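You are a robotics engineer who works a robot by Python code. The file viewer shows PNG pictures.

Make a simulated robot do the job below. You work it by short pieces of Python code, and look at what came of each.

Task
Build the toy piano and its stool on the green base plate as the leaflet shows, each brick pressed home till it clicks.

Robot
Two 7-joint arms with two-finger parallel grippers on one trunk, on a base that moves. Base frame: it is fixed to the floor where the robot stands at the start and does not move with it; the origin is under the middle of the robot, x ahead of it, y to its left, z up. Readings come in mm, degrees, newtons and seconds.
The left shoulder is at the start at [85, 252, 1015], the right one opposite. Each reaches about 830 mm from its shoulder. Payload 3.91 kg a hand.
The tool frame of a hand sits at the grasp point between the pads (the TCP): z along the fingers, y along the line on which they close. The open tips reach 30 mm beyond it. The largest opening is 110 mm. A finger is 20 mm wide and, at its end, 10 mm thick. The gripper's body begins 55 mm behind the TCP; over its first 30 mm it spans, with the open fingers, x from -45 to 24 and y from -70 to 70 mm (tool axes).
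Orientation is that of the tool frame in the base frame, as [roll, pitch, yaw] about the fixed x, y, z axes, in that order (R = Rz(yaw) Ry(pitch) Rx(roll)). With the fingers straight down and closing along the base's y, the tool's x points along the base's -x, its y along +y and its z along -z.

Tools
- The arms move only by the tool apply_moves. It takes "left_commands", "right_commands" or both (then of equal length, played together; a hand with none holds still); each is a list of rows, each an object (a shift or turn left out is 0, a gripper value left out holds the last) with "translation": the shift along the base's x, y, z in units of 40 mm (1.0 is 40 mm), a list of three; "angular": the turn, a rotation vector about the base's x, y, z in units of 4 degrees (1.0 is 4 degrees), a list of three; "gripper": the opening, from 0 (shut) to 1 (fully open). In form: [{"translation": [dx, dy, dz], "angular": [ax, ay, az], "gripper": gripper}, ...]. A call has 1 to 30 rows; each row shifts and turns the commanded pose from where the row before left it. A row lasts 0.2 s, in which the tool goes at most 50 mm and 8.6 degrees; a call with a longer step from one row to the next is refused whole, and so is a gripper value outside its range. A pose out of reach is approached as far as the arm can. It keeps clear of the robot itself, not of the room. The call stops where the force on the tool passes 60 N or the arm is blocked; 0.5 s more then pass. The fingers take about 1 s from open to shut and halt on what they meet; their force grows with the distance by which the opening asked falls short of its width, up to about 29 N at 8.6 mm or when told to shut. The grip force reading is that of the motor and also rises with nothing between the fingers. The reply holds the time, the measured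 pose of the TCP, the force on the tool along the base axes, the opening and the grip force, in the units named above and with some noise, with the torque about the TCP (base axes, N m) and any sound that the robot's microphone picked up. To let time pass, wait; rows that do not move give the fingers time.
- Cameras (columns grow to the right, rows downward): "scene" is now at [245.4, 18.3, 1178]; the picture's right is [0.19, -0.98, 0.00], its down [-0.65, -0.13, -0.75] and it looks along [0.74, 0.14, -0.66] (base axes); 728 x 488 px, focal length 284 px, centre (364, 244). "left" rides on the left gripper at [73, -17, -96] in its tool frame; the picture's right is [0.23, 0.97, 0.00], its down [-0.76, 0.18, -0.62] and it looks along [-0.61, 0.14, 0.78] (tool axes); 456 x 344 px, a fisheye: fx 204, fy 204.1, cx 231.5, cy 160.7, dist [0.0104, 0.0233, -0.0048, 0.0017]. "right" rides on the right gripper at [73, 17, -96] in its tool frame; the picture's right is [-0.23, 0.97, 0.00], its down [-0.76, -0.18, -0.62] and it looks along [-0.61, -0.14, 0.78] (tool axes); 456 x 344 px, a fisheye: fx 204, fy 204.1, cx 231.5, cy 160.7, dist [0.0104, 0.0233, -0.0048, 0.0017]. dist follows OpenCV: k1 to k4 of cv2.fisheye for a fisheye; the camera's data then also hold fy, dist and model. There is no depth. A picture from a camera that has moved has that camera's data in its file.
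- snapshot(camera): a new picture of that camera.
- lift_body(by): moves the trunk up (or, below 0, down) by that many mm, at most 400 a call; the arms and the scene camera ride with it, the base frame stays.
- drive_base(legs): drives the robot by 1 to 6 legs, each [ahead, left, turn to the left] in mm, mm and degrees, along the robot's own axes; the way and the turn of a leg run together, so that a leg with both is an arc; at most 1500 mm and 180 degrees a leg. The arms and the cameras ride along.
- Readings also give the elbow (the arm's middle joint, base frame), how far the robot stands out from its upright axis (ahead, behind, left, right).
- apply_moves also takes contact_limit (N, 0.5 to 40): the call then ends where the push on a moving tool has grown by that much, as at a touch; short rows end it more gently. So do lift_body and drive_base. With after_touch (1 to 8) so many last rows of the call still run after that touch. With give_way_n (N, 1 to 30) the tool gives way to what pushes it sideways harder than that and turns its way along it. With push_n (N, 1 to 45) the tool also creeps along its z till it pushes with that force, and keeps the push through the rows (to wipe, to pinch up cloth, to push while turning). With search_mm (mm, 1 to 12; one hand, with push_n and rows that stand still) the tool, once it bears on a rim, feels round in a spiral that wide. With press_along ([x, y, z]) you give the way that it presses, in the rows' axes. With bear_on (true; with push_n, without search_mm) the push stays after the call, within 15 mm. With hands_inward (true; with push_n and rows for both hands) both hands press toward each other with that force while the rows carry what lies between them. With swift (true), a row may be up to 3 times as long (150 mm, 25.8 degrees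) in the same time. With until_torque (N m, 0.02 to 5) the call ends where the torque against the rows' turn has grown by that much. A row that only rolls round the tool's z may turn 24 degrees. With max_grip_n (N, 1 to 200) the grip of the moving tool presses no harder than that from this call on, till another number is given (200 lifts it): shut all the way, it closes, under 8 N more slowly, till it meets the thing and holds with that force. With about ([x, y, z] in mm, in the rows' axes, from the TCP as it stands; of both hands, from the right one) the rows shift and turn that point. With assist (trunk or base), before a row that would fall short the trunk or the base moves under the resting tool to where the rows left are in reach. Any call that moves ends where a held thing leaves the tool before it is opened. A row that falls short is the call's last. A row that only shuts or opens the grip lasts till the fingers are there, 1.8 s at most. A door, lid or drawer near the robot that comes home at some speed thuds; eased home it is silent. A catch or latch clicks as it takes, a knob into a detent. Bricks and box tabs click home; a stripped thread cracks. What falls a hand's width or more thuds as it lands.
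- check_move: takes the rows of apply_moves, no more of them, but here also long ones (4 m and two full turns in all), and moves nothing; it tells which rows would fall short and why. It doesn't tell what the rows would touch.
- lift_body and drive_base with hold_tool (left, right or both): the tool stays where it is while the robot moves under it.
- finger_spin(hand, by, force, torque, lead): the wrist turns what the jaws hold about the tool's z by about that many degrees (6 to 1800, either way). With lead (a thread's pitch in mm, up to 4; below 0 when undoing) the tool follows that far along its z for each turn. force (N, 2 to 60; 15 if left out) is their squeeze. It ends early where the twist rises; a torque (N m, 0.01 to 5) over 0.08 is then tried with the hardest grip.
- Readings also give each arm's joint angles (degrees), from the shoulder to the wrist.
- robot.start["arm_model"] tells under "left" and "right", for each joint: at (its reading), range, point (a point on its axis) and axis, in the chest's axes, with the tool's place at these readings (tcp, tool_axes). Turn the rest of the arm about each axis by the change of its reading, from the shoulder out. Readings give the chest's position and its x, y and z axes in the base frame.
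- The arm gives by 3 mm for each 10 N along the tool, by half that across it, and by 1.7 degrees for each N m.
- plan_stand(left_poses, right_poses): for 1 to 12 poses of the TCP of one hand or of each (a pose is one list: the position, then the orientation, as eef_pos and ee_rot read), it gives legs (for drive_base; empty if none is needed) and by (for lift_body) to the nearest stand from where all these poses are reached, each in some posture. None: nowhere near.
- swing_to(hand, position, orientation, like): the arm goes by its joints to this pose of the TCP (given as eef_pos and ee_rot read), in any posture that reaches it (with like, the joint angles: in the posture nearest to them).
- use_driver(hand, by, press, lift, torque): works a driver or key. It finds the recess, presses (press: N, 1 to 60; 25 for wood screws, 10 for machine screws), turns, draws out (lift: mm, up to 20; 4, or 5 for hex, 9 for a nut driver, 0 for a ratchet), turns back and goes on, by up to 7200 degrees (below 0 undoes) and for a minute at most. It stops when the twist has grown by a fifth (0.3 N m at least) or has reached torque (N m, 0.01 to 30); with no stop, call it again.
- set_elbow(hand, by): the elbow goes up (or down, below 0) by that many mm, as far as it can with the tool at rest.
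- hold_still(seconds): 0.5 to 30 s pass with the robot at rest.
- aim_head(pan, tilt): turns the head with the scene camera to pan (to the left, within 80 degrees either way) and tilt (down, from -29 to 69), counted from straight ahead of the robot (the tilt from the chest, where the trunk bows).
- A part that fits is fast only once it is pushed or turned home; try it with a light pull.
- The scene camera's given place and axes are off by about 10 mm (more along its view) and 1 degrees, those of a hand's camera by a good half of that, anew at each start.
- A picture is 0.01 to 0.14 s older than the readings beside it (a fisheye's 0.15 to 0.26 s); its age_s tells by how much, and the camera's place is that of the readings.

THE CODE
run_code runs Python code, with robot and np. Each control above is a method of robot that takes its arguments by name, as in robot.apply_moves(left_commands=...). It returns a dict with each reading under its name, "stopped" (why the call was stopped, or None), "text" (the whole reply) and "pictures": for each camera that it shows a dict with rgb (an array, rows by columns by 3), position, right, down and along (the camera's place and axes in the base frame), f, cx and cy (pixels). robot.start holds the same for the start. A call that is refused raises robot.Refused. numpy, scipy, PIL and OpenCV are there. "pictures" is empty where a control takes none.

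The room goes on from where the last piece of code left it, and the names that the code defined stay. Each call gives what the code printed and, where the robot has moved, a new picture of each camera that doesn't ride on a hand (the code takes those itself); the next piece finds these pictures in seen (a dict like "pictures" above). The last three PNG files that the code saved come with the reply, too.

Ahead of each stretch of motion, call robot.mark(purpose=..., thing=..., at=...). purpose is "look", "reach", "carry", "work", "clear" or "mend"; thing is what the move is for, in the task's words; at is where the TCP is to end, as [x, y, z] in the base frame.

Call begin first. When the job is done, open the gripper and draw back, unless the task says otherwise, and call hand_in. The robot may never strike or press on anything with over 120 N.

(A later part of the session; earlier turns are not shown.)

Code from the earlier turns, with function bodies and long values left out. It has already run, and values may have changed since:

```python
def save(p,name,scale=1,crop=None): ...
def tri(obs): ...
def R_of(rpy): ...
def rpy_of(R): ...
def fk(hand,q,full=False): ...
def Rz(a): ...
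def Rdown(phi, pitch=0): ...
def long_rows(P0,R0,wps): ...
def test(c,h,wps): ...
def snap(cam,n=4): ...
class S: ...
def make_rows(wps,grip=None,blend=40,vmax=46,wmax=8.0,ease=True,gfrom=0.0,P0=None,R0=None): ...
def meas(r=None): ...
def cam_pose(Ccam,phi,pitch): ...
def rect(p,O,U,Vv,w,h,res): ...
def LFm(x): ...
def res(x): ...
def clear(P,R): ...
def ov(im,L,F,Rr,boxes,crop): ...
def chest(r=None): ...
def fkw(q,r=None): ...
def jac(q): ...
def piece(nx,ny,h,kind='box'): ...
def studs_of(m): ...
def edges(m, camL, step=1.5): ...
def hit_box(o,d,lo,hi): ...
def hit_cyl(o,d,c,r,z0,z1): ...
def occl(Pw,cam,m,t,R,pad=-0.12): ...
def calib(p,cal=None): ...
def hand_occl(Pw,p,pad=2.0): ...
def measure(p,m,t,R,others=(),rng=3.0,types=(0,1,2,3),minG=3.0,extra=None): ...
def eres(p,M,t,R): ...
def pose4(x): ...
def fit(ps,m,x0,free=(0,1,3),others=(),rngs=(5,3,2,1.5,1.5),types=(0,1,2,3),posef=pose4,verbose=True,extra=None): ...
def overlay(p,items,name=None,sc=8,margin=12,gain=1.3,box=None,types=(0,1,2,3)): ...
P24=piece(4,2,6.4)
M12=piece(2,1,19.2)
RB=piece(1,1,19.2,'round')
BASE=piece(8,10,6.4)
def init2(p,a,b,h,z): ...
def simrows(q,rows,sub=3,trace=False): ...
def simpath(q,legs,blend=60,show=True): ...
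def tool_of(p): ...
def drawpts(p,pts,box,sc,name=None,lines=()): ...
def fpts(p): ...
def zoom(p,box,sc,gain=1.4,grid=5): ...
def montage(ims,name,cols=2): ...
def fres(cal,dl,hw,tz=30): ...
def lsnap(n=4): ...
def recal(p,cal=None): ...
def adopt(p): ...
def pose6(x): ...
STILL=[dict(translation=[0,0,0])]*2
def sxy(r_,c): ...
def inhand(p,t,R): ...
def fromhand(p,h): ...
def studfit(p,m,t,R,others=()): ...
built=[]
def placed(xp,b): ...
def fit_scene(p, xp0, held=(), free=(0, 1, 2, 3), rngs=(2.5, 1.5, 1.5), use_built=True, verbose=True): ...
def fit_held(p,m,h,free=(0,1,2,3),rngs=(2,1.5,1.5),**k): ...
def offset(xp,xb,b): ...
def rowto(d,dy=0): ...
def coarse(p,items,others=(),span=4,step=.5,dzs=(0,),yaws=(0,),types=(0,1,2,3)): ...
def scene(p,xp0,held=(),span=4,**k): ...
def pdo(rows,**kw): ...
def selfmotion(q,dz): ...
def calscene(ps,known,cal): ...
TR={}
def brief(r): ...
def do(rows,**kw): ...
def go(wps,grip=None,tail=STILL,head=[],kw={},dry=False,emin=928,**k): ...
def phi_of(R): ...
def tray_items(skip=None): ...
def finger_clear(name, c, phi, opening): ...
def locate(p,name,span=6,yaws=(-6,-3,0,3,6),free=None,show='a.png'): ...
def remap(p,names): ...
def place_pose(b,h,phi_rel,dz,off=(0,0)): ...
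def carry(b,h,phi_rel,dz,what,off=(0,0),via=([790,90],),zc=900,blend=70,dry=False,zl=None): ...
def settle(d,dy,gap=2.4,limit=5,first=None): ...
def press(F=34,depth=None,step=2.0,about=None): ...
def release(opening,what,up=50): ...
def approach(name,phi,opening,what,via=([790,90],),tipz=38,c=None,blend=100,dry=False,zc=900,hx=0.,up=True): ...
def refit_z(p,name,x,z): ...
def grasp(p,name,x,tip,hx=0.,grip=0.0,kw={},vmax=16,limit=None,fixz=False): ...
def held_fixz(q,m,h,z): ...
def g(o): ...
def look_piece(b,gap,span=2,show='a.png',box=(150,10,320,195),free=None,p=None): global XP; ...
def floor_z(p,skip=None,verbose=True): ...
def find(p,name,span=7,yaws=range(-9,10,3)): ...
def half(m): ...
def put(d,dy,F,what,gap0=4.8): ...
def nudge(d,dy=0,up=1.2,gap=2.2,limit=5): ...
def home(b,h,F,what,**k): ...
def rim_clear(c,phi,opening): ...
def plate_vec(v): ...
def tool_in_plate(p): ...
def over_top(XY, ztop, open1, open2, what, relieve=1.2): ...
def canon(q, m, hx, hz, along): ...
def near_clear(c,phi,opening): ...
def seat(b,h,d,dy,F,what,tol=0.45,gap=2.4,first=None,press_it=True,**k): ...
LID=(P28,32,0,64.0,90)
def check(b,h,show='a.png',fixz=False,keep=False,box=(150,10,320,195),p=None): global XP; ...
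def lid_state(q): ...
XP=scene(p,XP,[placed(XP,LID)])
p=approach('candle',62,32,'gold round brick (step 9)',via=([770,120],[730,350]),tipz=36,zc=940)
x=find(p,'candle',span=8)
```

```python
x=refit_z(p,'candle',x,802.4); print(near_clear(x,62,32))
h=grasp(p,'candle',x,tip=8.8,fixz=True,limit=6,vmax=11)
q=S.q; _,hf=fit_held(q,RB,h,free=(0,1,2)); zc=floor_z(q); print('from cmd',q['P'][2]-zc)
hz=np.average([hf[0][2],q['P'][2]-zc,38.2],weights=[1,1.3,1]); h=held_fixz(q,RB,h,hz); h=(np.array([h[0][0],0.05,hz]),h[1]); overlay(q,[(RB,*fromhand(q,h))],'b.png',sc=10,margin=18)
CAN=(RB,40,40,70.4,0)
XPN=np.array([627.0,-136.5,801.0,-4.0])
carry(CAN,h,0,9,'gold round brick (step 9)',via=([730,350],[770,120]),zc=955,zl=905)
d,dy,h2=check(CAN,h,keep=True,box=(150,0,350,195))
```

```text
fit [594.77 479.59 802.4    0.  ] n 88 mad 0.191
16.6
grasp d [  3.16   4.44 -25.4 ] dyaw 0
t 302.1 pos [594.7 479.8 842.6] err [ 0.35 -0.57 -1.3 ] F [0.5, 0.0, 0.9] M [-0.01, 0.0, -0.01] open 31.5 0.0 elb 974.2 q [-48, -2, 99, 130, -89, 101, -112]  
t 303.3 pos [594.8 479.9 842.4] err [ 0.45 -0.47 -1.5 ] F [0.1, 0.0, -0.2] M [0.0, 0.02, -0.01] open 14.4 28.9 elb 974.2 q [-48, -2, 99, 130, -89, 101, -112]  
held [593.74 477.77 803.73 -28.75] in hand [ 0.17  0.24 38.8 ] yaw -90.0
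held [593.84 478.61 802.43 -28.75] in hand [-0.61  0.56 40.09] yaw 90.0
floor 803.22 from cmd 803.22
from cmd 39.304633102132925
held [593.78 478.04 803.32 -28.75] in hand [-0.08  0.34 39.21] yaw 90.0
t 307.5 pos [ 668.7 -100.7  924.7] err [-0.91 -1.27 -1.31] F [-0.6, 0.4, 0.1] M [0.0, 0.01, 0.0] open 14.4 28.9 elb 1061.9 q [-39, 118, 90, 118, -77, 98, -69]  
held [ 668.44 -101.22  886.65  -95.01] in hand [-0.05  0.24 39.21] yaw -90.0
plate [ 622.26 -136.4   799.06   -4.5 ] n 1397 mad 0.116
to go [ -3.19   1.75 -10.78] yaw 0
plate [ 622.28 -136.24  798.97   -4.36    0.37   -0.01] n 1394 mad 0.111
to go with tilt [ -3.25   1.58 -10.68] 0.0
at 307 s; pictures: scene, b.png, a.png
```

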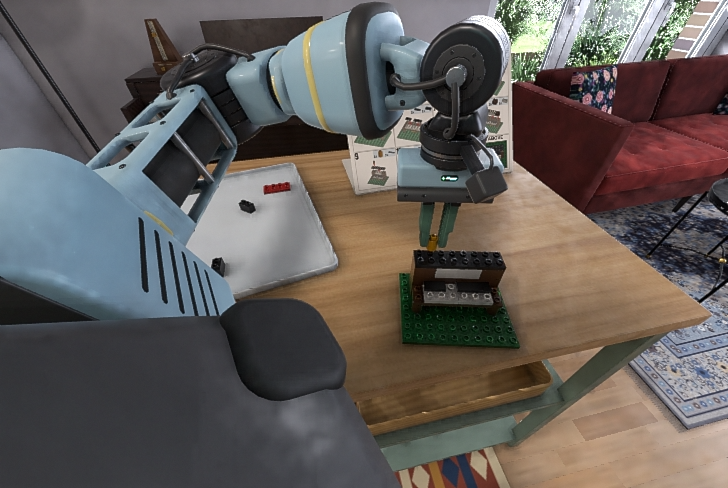

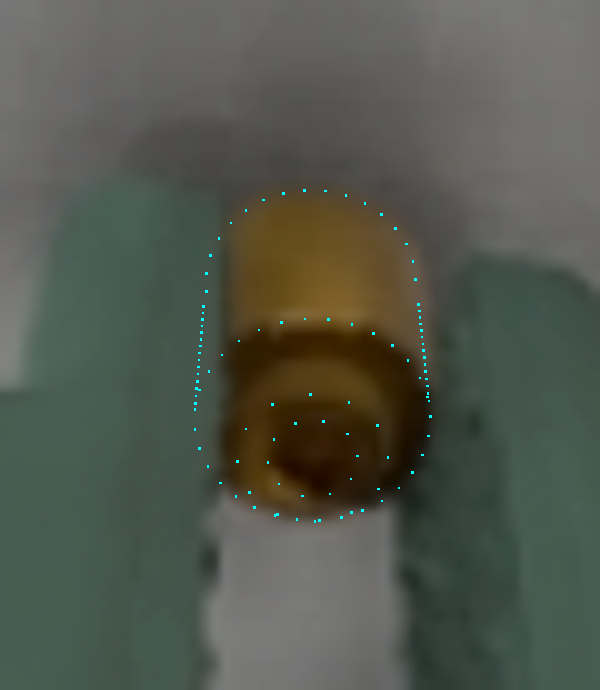

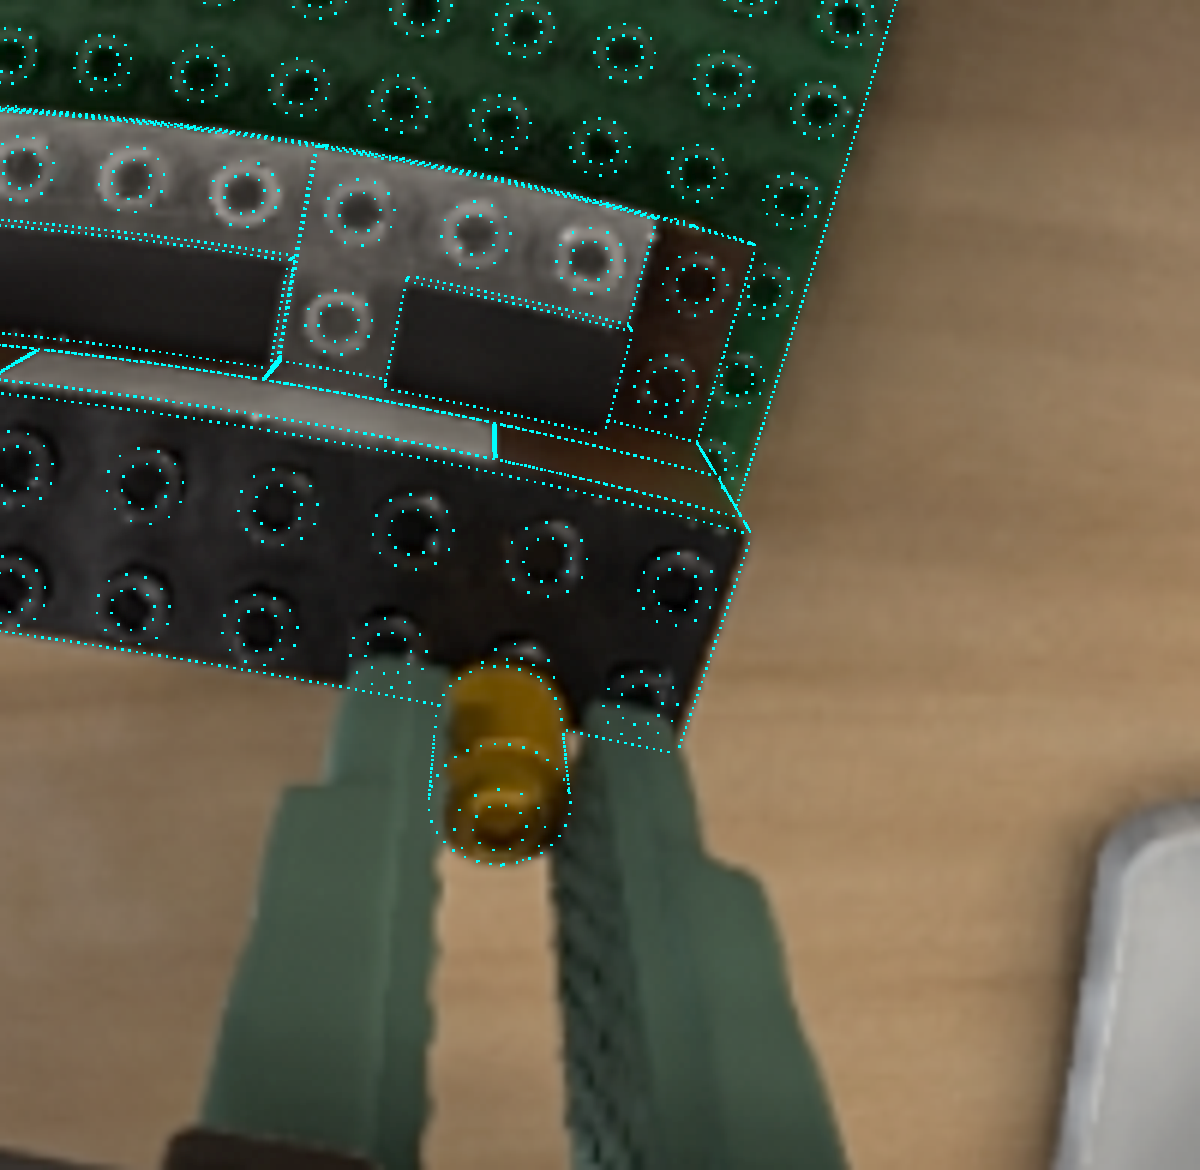

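```python
d,dy,h=seat(CAN,h,d,dy,13,'gold round brick (step 9)',keep=True,first=3.5)
built.append(CAN) if S.last.get('heard') else print('NO CLICK')
```

```text
t 309.1 pos [666.7 -99.  920.5] err [ 0.34 -1.15  0.  ] F [0.6, -0.1, 0.4] M [0.02, -0.04, 0.06] open 14.4 29.1 elb 1062.9 q [-39, 118, 89, 119, -77, 98, -69]  STOP stopped in row 6 (left hand): the force on the tool changed by as much as was asked; the c
held [666.18 -99.84 881.34 -95.03] in hand [ 0.02  0.3  39.21] yaw -90.0
plate [ 623.67 -137.7   800.37   -3.93] n 1384 mad 0.11
to go [ 0.07 -0.43 -4.17] yaw 0
plate [ 623.56 -137.64  800.32   -3.88    0.17    0.12] n 1391 mad 0.107
to go with tilt [ 0.08 -0.52 -4.19] 0.0
t 310.9 pos [666.1 -99.9 920.4] err [-0.34 -1.53  0.  ] F [-0.1, 0.1, 0.4] M [-0.02, 0.01, -0.01] open 14.4 29.1 elb 1063.3 q [-39, 118, 89, 119, -77, 98, -69]  STOP stopped in row 6 (left hand): the force on the tool changed by as much as was asked; the c
held [ 665.53 -100.37  881.3   -95.08] in hand [ 0.01  0.3  39.21] yaw -90.0
plate [ 623.14 -137.36  800.34   -3.97] n 1398 mad 0.101
to go [ 0.22  0.39 -4.17] yaw 0
plate [ 623.01 -137.3   800.27   -3.9     0.18    0.15] n 1399 mad 0.102
to go with tilt [ 0.23  0.31 -4.21] 0.0
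t 312.8 pos [667.7 -99.8 915.1] err [ 1.26 -1.43  0.  ] F [0.5, -0.2, 0.3] M [0.01, 0.0, 0.04] open 14.4 28.9 elb 1062.4 q [-39, 118, 88, 119, -78, 97, -69] HEARD click STOP stopped in row 7 (left hand): the force on the tool changed by as much as was asked; the c
held [ 666.95 -101.61  874.62  -95.06] in hand [ 0.03  0.3  39.21] yaw -90.0
plate [ 624.04 -138.93  797.83   -3.98] n 1378 mad 0.106
to go [-0.32  0.07  0.01] yaw 0
plate [ 623.88 -138.91  797.79   -3.98    0.06    0.2 ] n 1373 mad 0.108
to go with tilt [-0.24  0.03 -0.1 ] 0.0
at 313 s; pictures: scene
```

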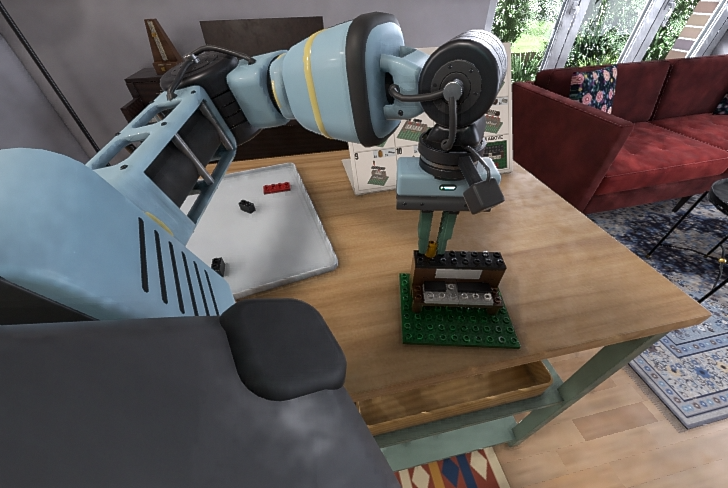

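```python
import inspect
XPN=np.array([624.8,-136.0,801.0,-4.0])
print(approach('blk_a',14.5,30,'black 1x2 brick (stool leg, step 10)',via=([700,60],),zc=965,dry=True))
```

```text
clear [(155.8, 'blk_b'), (233.5, 'red')]
11 every row is in reach elbow min 948.0 [ -36.   45.   94.  141.  -85.  111. -101.  562.  498.  948.    0.]
None
at 313 s; pictures: scene
```

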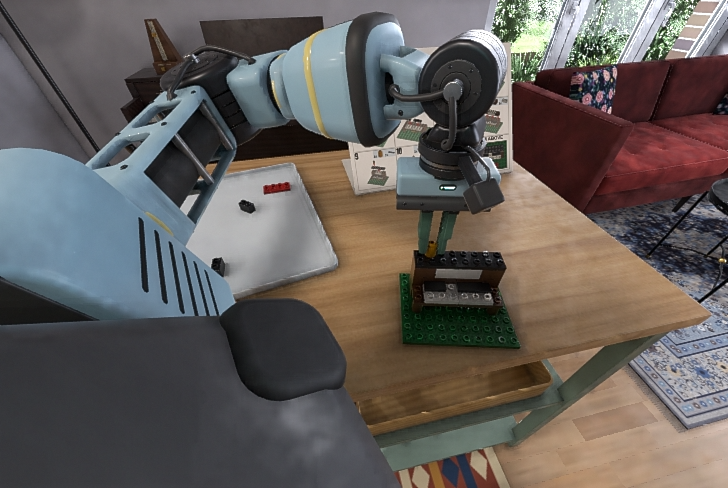

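```python
print('near rim',near_clear(TR['blk_a'],14.5,30))
release(26,'gold round brick (step 9)')
p=approach('blk_a',14.5,30,'black 1x2 brick (stool leg, step 10)',via=([690,80],),zc=965)
x=find(p,'blk_a'); print(x)
```

```text
near rim 57.5
t 313.3 pos [667.7 -99.7 915. ] err [ 1.26 -1.33 -0.1 ] F [-0.2, -0.3, -0.1] M [0.02, 0.0, 0.0] open 26.5 0.1 elb 1062.4 q [-39, 118, 88, 119, -78, 97, -69]  
clear [(155.8, 'blk_b'), (233.5, 'red')]
t 316.2 pos [707.6 250.4 871.8] err [ 0.52 -1.49  0.5 ] F [-0.2, 0.9, 0.4] M [0.03, 0.02, -0.03] open 30.5 0.1 elb 983.4 q [-47, 45, 100, 141, -81, 104, -102]  
floor 806.26 from cmd 806.26
fit [707.21 253.15 806.26  14.71] n 160 mad 0.233
[707.21 253.15 806.26  14.71]
at 316 s; pictures: scene, a.png, b.png
```

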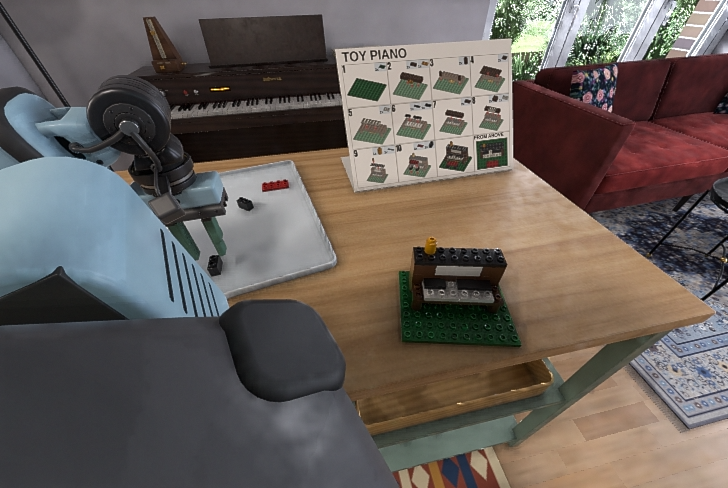

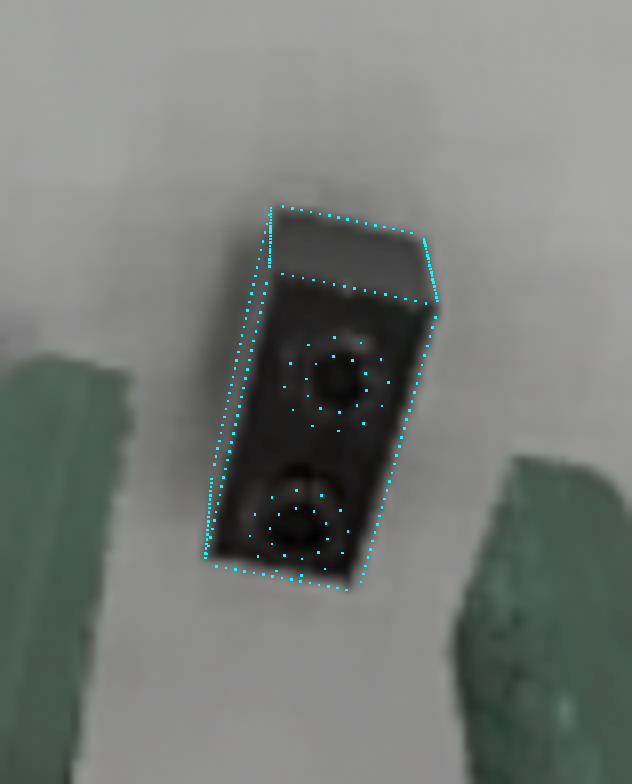

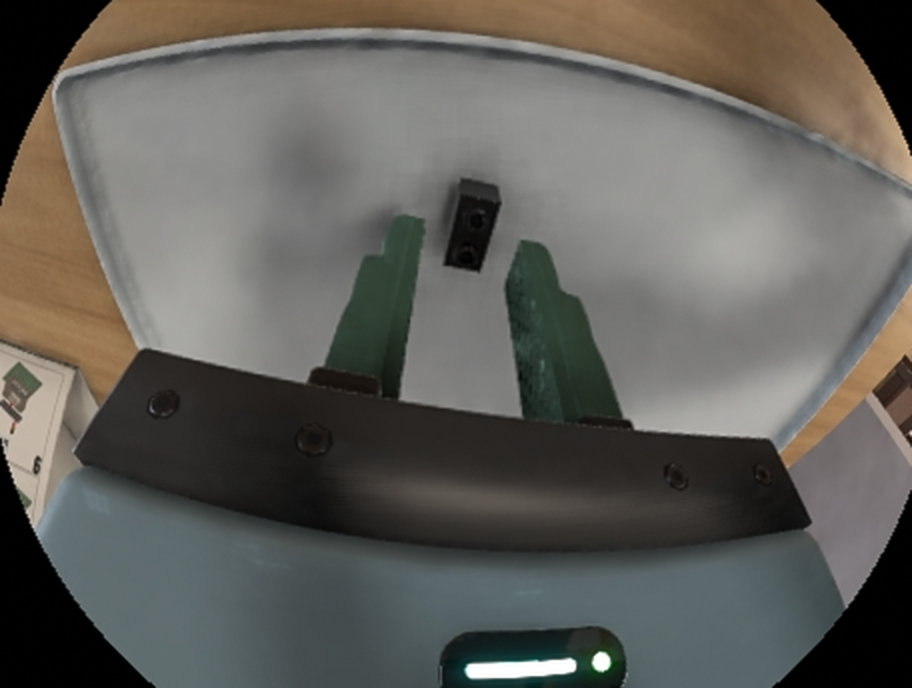

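```python
for z in (802,803.3,804.5,806.3):
    xx=refit_z(p,'blk_a',x,z); print(z,xx)
x4=fit([p],M12,x,free=(0,1,2,3),others=[],rngs=(2,1.5,1.5,1.5)); print(x4)
```

```text
fit [708.75 254.06 802.    14.06] n 165 mad 0.151
802 [708.75 254.06 802.    14.06]
fit [708.21 253.75 803.3   14.31] n 163 mad 0.143
803.3 [708.21 253.75 803.3   14.31]
fit [707.75 253.49 804.5   14.53] n 162 mad 0.153
804.5 [707.75 253.49 804.5   14.53]
fit [707.2  253.14 806.3   14.71] n 160 mad 0.231
806.3 [707.2  253.14 806.3   14.71]
fit [708.74 254.06 802.01  14.06] n 165 mad 0.151
[708.74 254.06 802.01  14.06]
at 316 s; pictures: none, as the robot has not moved
```

```python
x=refit_z(p,'blk_a',x,803.3)
h=grasp(p,'blk_a',x,tip=8.5,limit=6,vmax=11)
print(h[0],rpy_of(h[1]))
for z in (37,38,39,40):
    hh=held_fixz(S.q,M12,h,z); print(z,hh[0],rpy_of(hh[1]))
save(S.q,'b.png',2)
```

```text
fit [708.21 253.75 803.3   14.31] n 163 mad 0.143
grasp d [  2.09   3.34 -31.16] dyaw 0.74
t 318.1 pos [708.9 254.5 840.5] err [-0.27 -0.74  0.36] F [0.4, 0.0, 0.0] M [-0.01, 0.01, 0.01] open 30.5 0.0 elb 975.2 q [-46, 43, 93, 141, -87, 100, -103]  
t 319.3 pos [708.9 254.5 840.6] err [-0.27 -0.74  0.46] F [0.2, -0.8, -0.2] M [-0.04, 0.03, -0.03] open 14.5 28.7 elb 975.2 q [-47, 43, 93, 141, -87, 100, -103]  
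held [708.31 253.47 801.37  14.78] in hand [-0.3   0.35 38.32] yaw 0.76
[-0.3   0.35 38.32] [-179.78   -0.12  179.24]
held [707.79 253.09 802.69  14.72] in hand [ 0.3  0.1 37. ] yaw 0.71
37 [ 0.3  0.1 37. ] [-179.78   -0.12  179.29]
held [708.17 253.37 801.69  14.77] in hand [-0.14  0.29 38.  ] yaw 0.75
38 [-0.14  0.29 38.  ] [-179.78   -0.12  179.25]
held [708.6  253.69 800.69  14.76] in hand [-0.63  0.49 39.  ] yaw 0.74
39 [-0.63  0.49 39.  ] [-179.78   -0.12  179.26]
held [709.   254.04 799.69  14.95] in hand [-1.11  0.74 40.  ] yaw 0.94
40 [-1.11  0.74 40.  ] [-179.78   -0.12  179.06]
at 319 s; pictures: scene, a.png, b.png
```

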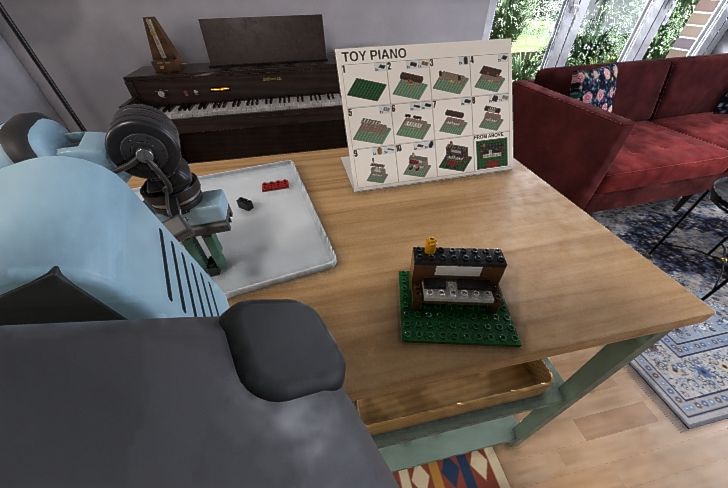

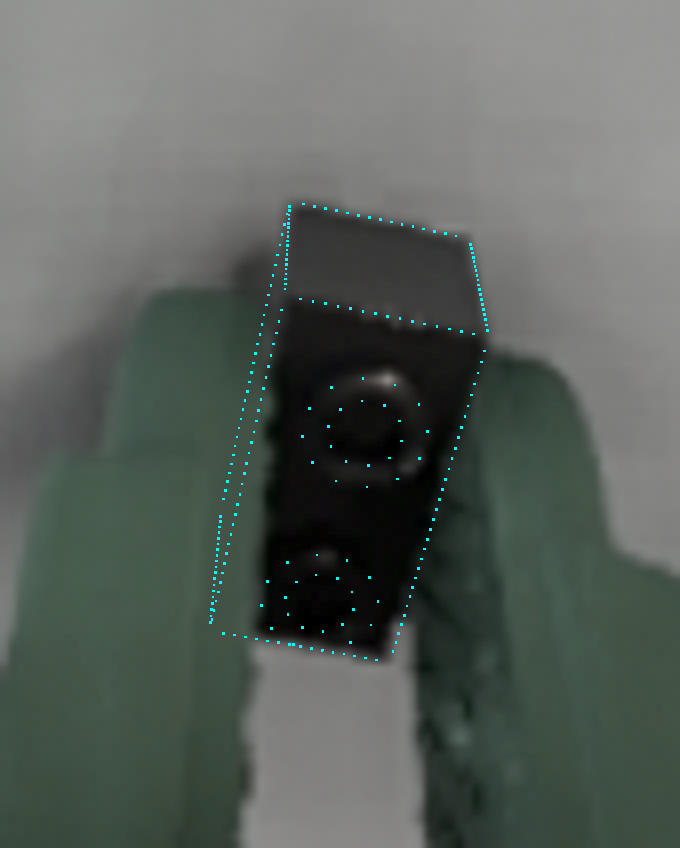

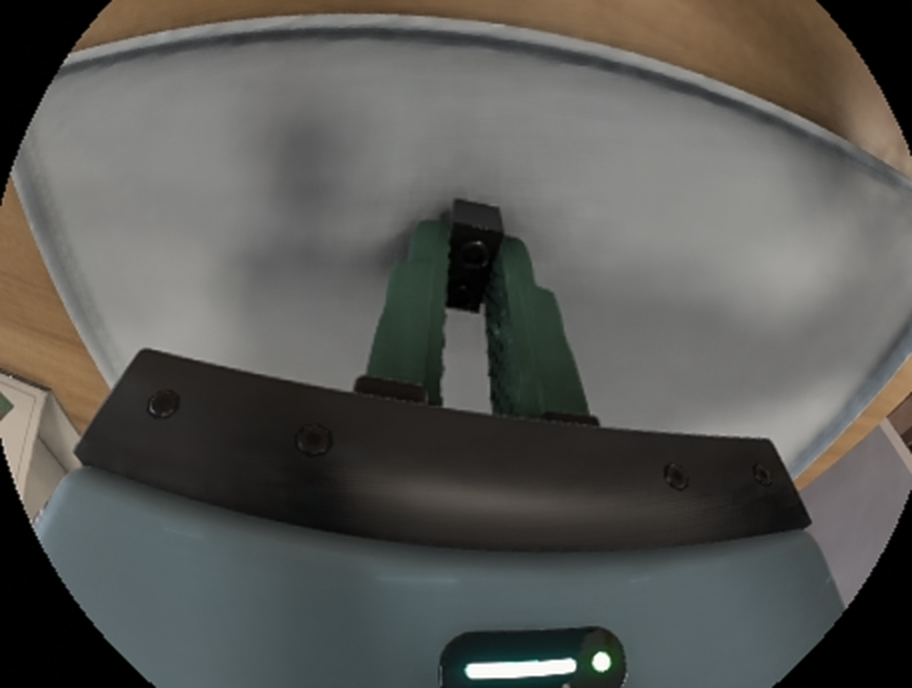

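```python
h=canon(S.q,M12,0.05,37.5,0)
SL1=(M12,-48,-24,0,0); SL2=(M12,-48,24,0,0); SEAT=(P24,-48,0,19.2,90)
carry(SL1,h,0,9,'black 1x2 brick (stool leg, step 10)',via=([590,10],),zc=895,dry=True)
carry(SL1,h,0,9,'black 1x2 brick (stool leg, step 10)',via=([590,10],),zc=895)
d,dy,h=check(SL1,h,keep=True,box=(130,10,340,215)); save(S.q,'b.png',2)
```

```text
13 left hand would fall short: row 3, 4, 5, 6, 7, 8 (row 3: joint 4 at its end (1 is at the shoulder); short by 13.0 mm and 1.0 degrees; another posture of the arm reaches the last pose; with assist the robot looks for a place from which the rows are in reach) elbow min 980.0 [ -53.  134.   95.  120.  -86.   95.  -52.  763.   87. 1018.    0.]
NOT MOVED left hand would fall short: row 3, 4, 5, 6, 7, 8 (row 3: joint 4 at its end (1 is at the shoulder); short by 13.0 mm and 1.0 degrees; another posture of the arm reaches the last pose; with assist the robot looks for a place from which the rows are in reach) [ 980.  987.  996. 1005. 1011. 1017. 1025. 1031. 1034. 1036. 1037. 1026. 1018.]
Traceback (most recent call last):
  File "code118", line 4, in <module>
    carry(SL1,h,0,9,'black 1x2 brick (stool leg, step 10)',via=([590,10],),zc=895)
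    ~~~~~^^^^^^^^^^^^^^^^^^^^^^^^^^^^^^^^^^^^^^^^^^^^^^^^^^^^^^^^^^^^^^^^^^^^^^^^^
  File "code38", line 27, in carry
    robot.mark(purpose='carry',thing=what,at=[float(v) for v in P-[0,0,dz]]); go(wps,blend=bl)
                                                                              ~~^^^^^^^^^^^^^^
  File "code37", line 23, in go
    if 'every row is in reach' not in t or tr[:,9].min()<emin: print('NOT MOVED',t,tr[:,9].round()); raise RuntimeError('reach')
                                                                                                     ^^^^^^^^^^^^^^^^^^^^^^^^^^^
RuntimeError: reach
at 319 s; pictures: scene
```

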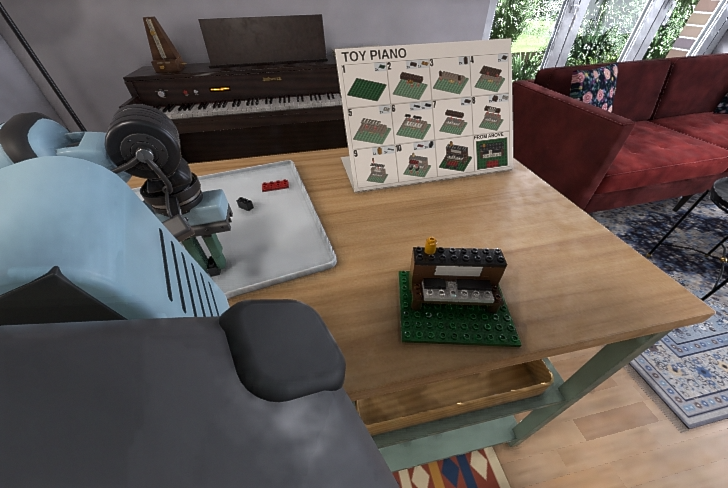

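```python
for via,zc in [(([700,90],[600,-30]),895),(([690,60],[585,-40]),895),(([670,60],),895),(([740,110],[600,-30]),895),(([720,100],[590,-30]),890)]:
    print(via,zc); carry(SL1,h,0,9,'x',via=via,zc=zc,dry=True)
```

```text
([700, 90], [600, -30]) 895
13 every row is in reach elbow min 980.0 [ -56.  135.   99.  120.  -87.   97.  -52.  763.   85. 1005.    0.]
([690, 60], [585, -40]) 895
13 every row is in reach elbow min 980.0 [ -56.  135.   99.  120.  -87.   97.  -52.  763.   85. 1005.    0.]
([670, 60],) 895
13 every row is in reach elbow min 980.0 [ -56.  135.   99.  120.  -87.   98.  -52.  762.   85. 1003.    0.]
([740, 110], [600, -30]) 895
14 every row is in reach elbow min 980.0 [ -55.  134.   98.  120.  -87.   97.  -52.  763.   85. 1007.    0.]
([720, 100], [590, -30]) 890
13 every row is in reach elbow min 980.0 [ -55.  134.   98.  120.  -87.   96.  -52.  763.   85. 1009.    0.]
at 319 s; pictures: scene
```

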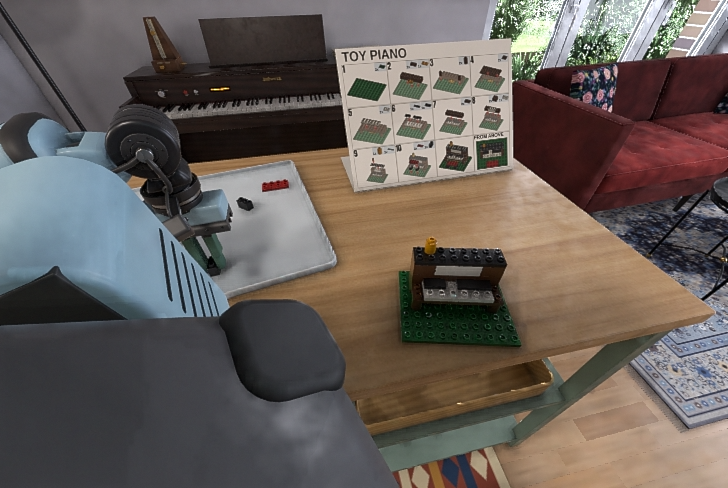

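```python
carry(SL1,h,0,9,'black 1x2 brick (stool leg, step 10)',via=([690,60],[585,-40]),zc=895)
d,dy,h=check(SL1,h,keep=True,box=(130,10,340,215)); save(S.q,'b.png',2)
```

```text
t 322.6 pos [ 575.  -158.5  854. ] err [-0.29 -1.85  0.1 ] F [-0.9, -0.6, -1.0] M [0.03, -0.02, 0.01] open 14.5 28.7 elb 1050.2 q [-46, 134, 85, 120, -84, 88, -52]  
held [ 574.98 -159.62  815.72   -1.14] in hand [ 0.11  0.59 37.5 ] yaw 3.72
plate [ 623.6  -138.41  799.46   -3.85] n 826 mad 0.076
to go [-0.9   1.04 -9.86] yaw 0.8
at 323 s; pictures: scene, a.png, b.png
```

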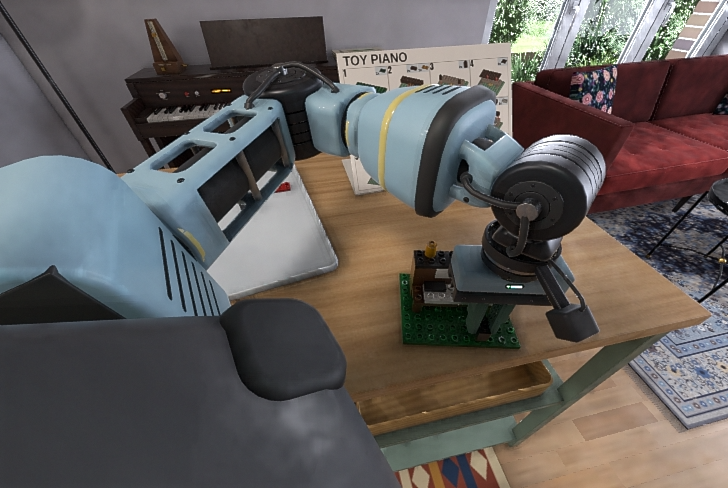

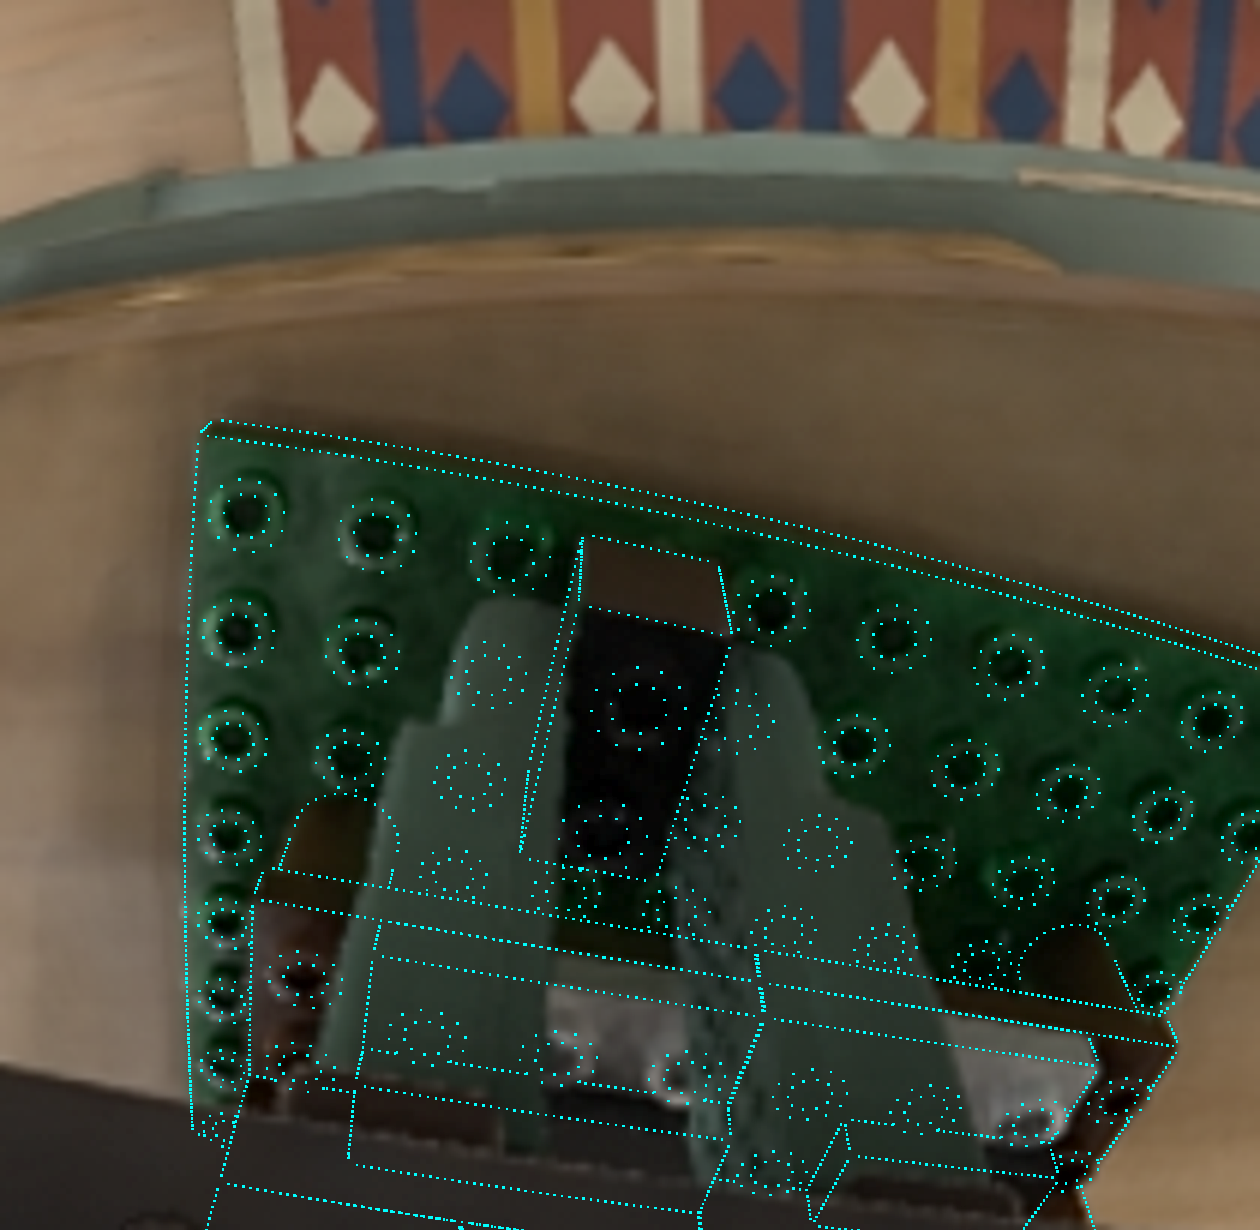

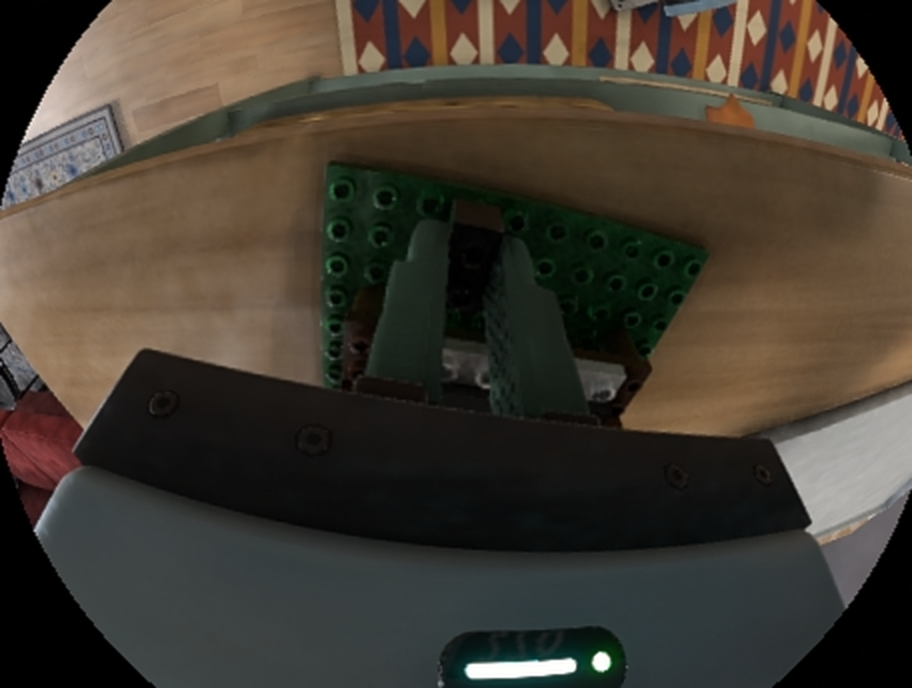

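```python
d,dy,h=seat(SL1,h,d,dy,16,'black 1x2 brick (stool leg, step 10)',keep=True)
print(S.last.get('heard'))
its=[placed(XP,k) for k in [(BASE,0,0,-6.4,0),SL1]]; overlay(S.q,its,'a.png',sc=6,box=(150,60,320,195))
```

```text
t 324.4 pos [ 573.9 -157.7  846.2] err [-0.49 -2.09 -0.24] F [0.4, 0.5, 1.0] M [0.01, -0.01, 0.01] open 14.5 28.8 elb 1049.8 q [-47, 134, 84, 120, -85, 87, -52]  
held [ 574.07 -155.37  808.73    2.52] in hand [ 0.4   1.42 37.49] yaw 6.99
plate [ 623.41 -136.32  799.63   -4.29] n 780 mad 0.079
to go [-0.56  0.09 -2.7 ] yaw -0.01
t 326.3 pos [ 573.9 -158.6  842.7] err [-0.49 -2.99  0.  ] F [-0.4, -0.8, 1.7] M [0.01, -0.01, -0.02] open 14.5 29.1 elb 1049.0 q [-46, 134, 84, 120, -85, 87, -52] HEARD click STOP stopped in row 7 (left hand): the force on the tool changed by as much as was asked; the c
held [ 575.07 -157.2   804.35    1.97] in hand [ 0.23  1.36 37.49] yaw 6.55
plate [ 624.27 -138.01  798.6    -4.24] n 771 mad 0.082
to go [-0.52  0.12  0.65] yaw 0.14
click
at 326 s; pictures: scene, a.png
```

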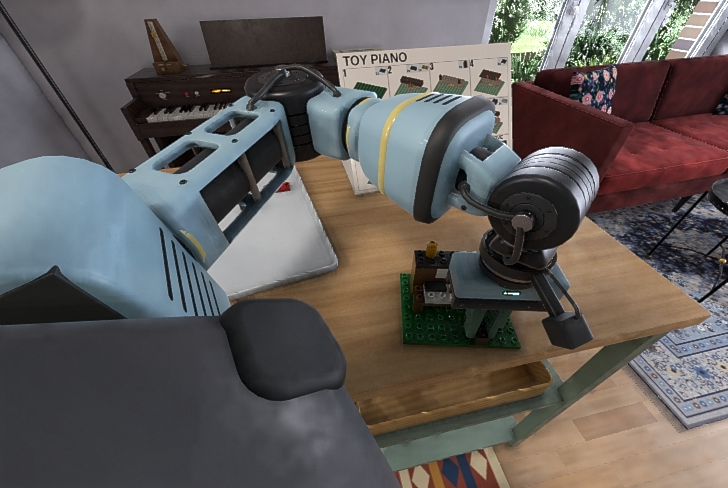

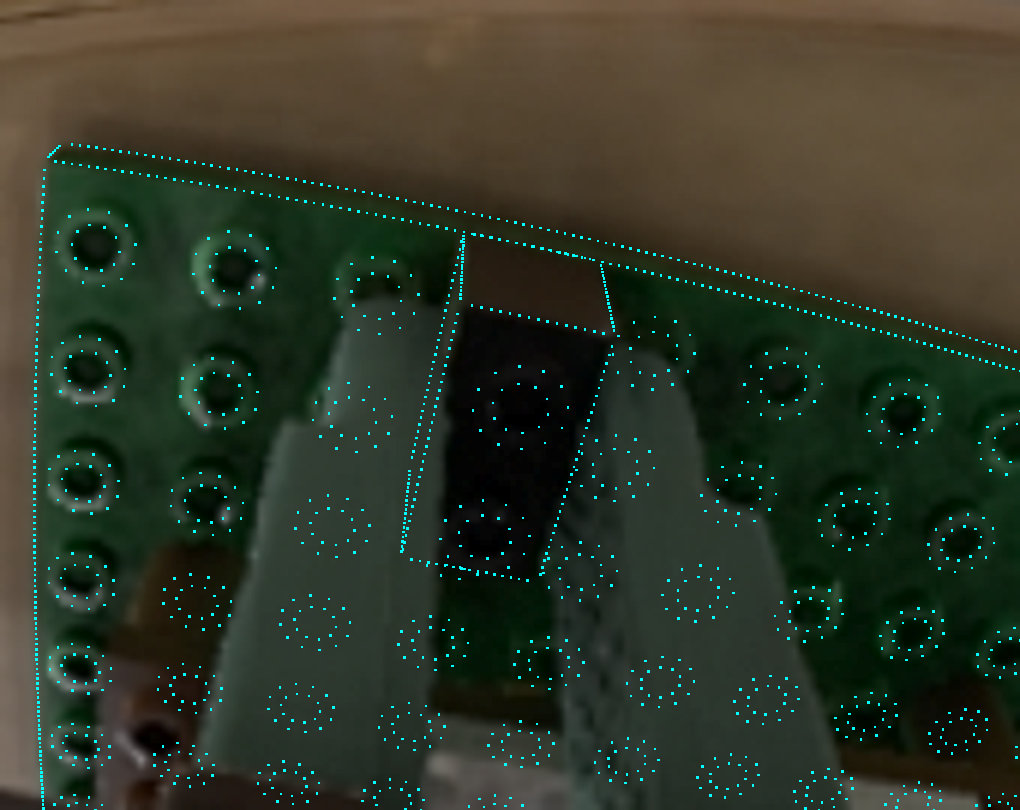

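```python
built.append(SL1)
approach('blk_b',55,30,'x',via=([590,-35],),zc=900,blend=60,dry=True)
print(rim_clear(TR['blk_b'],55,30))
release(26,'black 1x2 brick (stool leg, step 10)')
p=approach('blk_b',55,30,'second black 1x2 brick (stool leg, step 10)',via=([590,-35],),zc=900,blend=60)
x=find(p,'blk_b'); print(x)
for z in (802,803.3,804.5,806.3):
    xx=refit_z(p,'blk_b',x,z)
```

```text
clear [(38.9, 'red')]
15 every row is in reach elbow min 980.0 [-37.  66.  88. 101. -95. 106. -81. 663. 442. 980.   0.]
144.5
t 326.8 pos [ 573.4 -158.5  842.9] err [-0.99 -2.89  0.2 ] F [0.1, 0.3, 0.7] M [0.01, 0.01, 0.0] open 25.5 0.0 elb 1049.0 q [-46, 134, 84, 120, -85, 87, -52]  
clear [(38.9, 'red')]
t 330.3 pos [894.3 255.  872.4] err [ 0.68 -0.63  1.1 ] F [-0.5, -0.5, -0.6] M [0.03, -0.02, 0.02] open 30.6 0.0 elb 985.9 q [-40, 66, 90, 101, -94, 104, -81]  
   red [980.63 207.4  800.43 104.24] 342 0.23
floor 801.26 from cmd 803.1
fit [893.66 254.47 801.26  59.89] n 164 mad 0.192
[893.66 254.47 801.26  59.89]
fit [893.55 254.19 802.    60.04] n 163 mad 0.213
fit [893.39 253.74 803.3   60.37] n 163 mad 0.253
fit [893.25 253.34 804.5   60.66] n 166 mad 0.285
fit [893.04 252.72 806.3   61.11] n 160 mad 0.325
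at 330 s; pictures: scene, a.png, b.png
```

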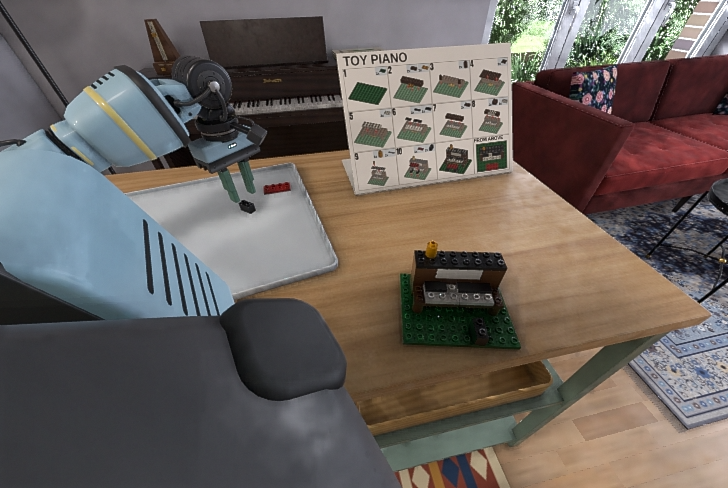

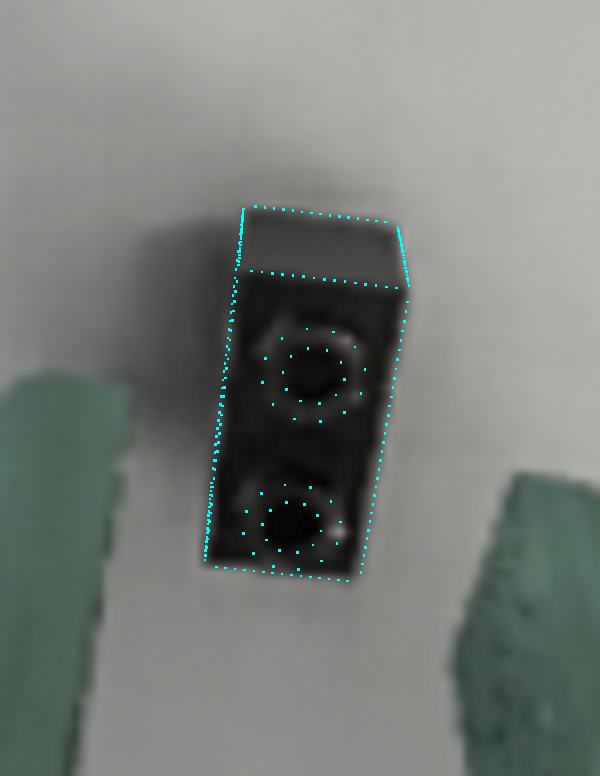

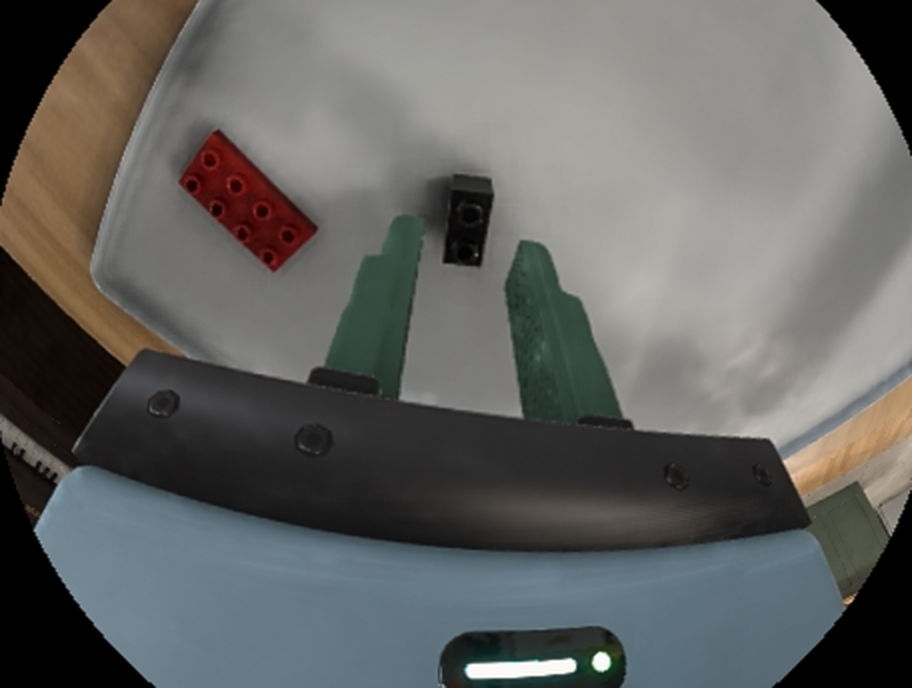

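```python
h=grasp(p,'blk_b',x,tip=8.5,limit=6,vmax=11)
print(h[0],rpy_of(h[1]))
for z in (37,37.5,38,39):
    hh=held_fixz(S.q,M12,h,z); print(z,hh[0],rpy_of(hh[1]))
save(S.q,'b.png',2)
```

```text
grasp d [ -0.29   0.82 -30.03] dyaw 6.14
t 332.1 pos [893.1 254.2 841.2] err [-0.23 -2.25 -0.07] F [0.1, -0.6, 0.2] M [-0.02, 0.01, 0.02] open 30.6 0.1 elb 983.6 q [-41, 65, 85, 101, -95, 99, -75]  
t 333.3 pos [893.1 254.2 841.2] err [-0.23 -2.25 -0.07] F [-0.2, 0.6, -0.9] M [0.03, 0.0, -0.01] open 14.3 28.7 elb 983.6 q [-41, 65, 85, 101, -95, 99, -75]  
held [893.98 256.36 802.19  60.65] in hand [-0.88  0.47 38.17] yaw 0.77
[-0.88  0.47 38.17] [-179.71   -0.11  179.23]
held [893.86 255.76 803.36  61.21] in hand [-0.3   0.27 37.  ] yaw 1.33
37 [-0.3   0.27 37.  ] [-179.71   -0.11  178.67]
held [893.91 256.02 802.86  61.01] in hand [-0.55  0.36 37.5 ] yaw 1.13
37.5 [-0.55  0.36 37.5 ] [-179.71   -0.11  178.87]
held [893.96 256.27 802.36  60.69] in hand [-0.79  0.44 38.  ] yaw 0.81
38 [-0.79  0.44 38.  ] [-179.71   -0.11  179.19]
held [894.06 256.77 801.36  60.48] in hand [-1.27  0.61 39.  ] yaw 0.6
39 [-1.27  0.61 39.  ] [-179.71   -0.11  179.4 ]
at 333 s; pictures: scene, a.png, b.png
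```

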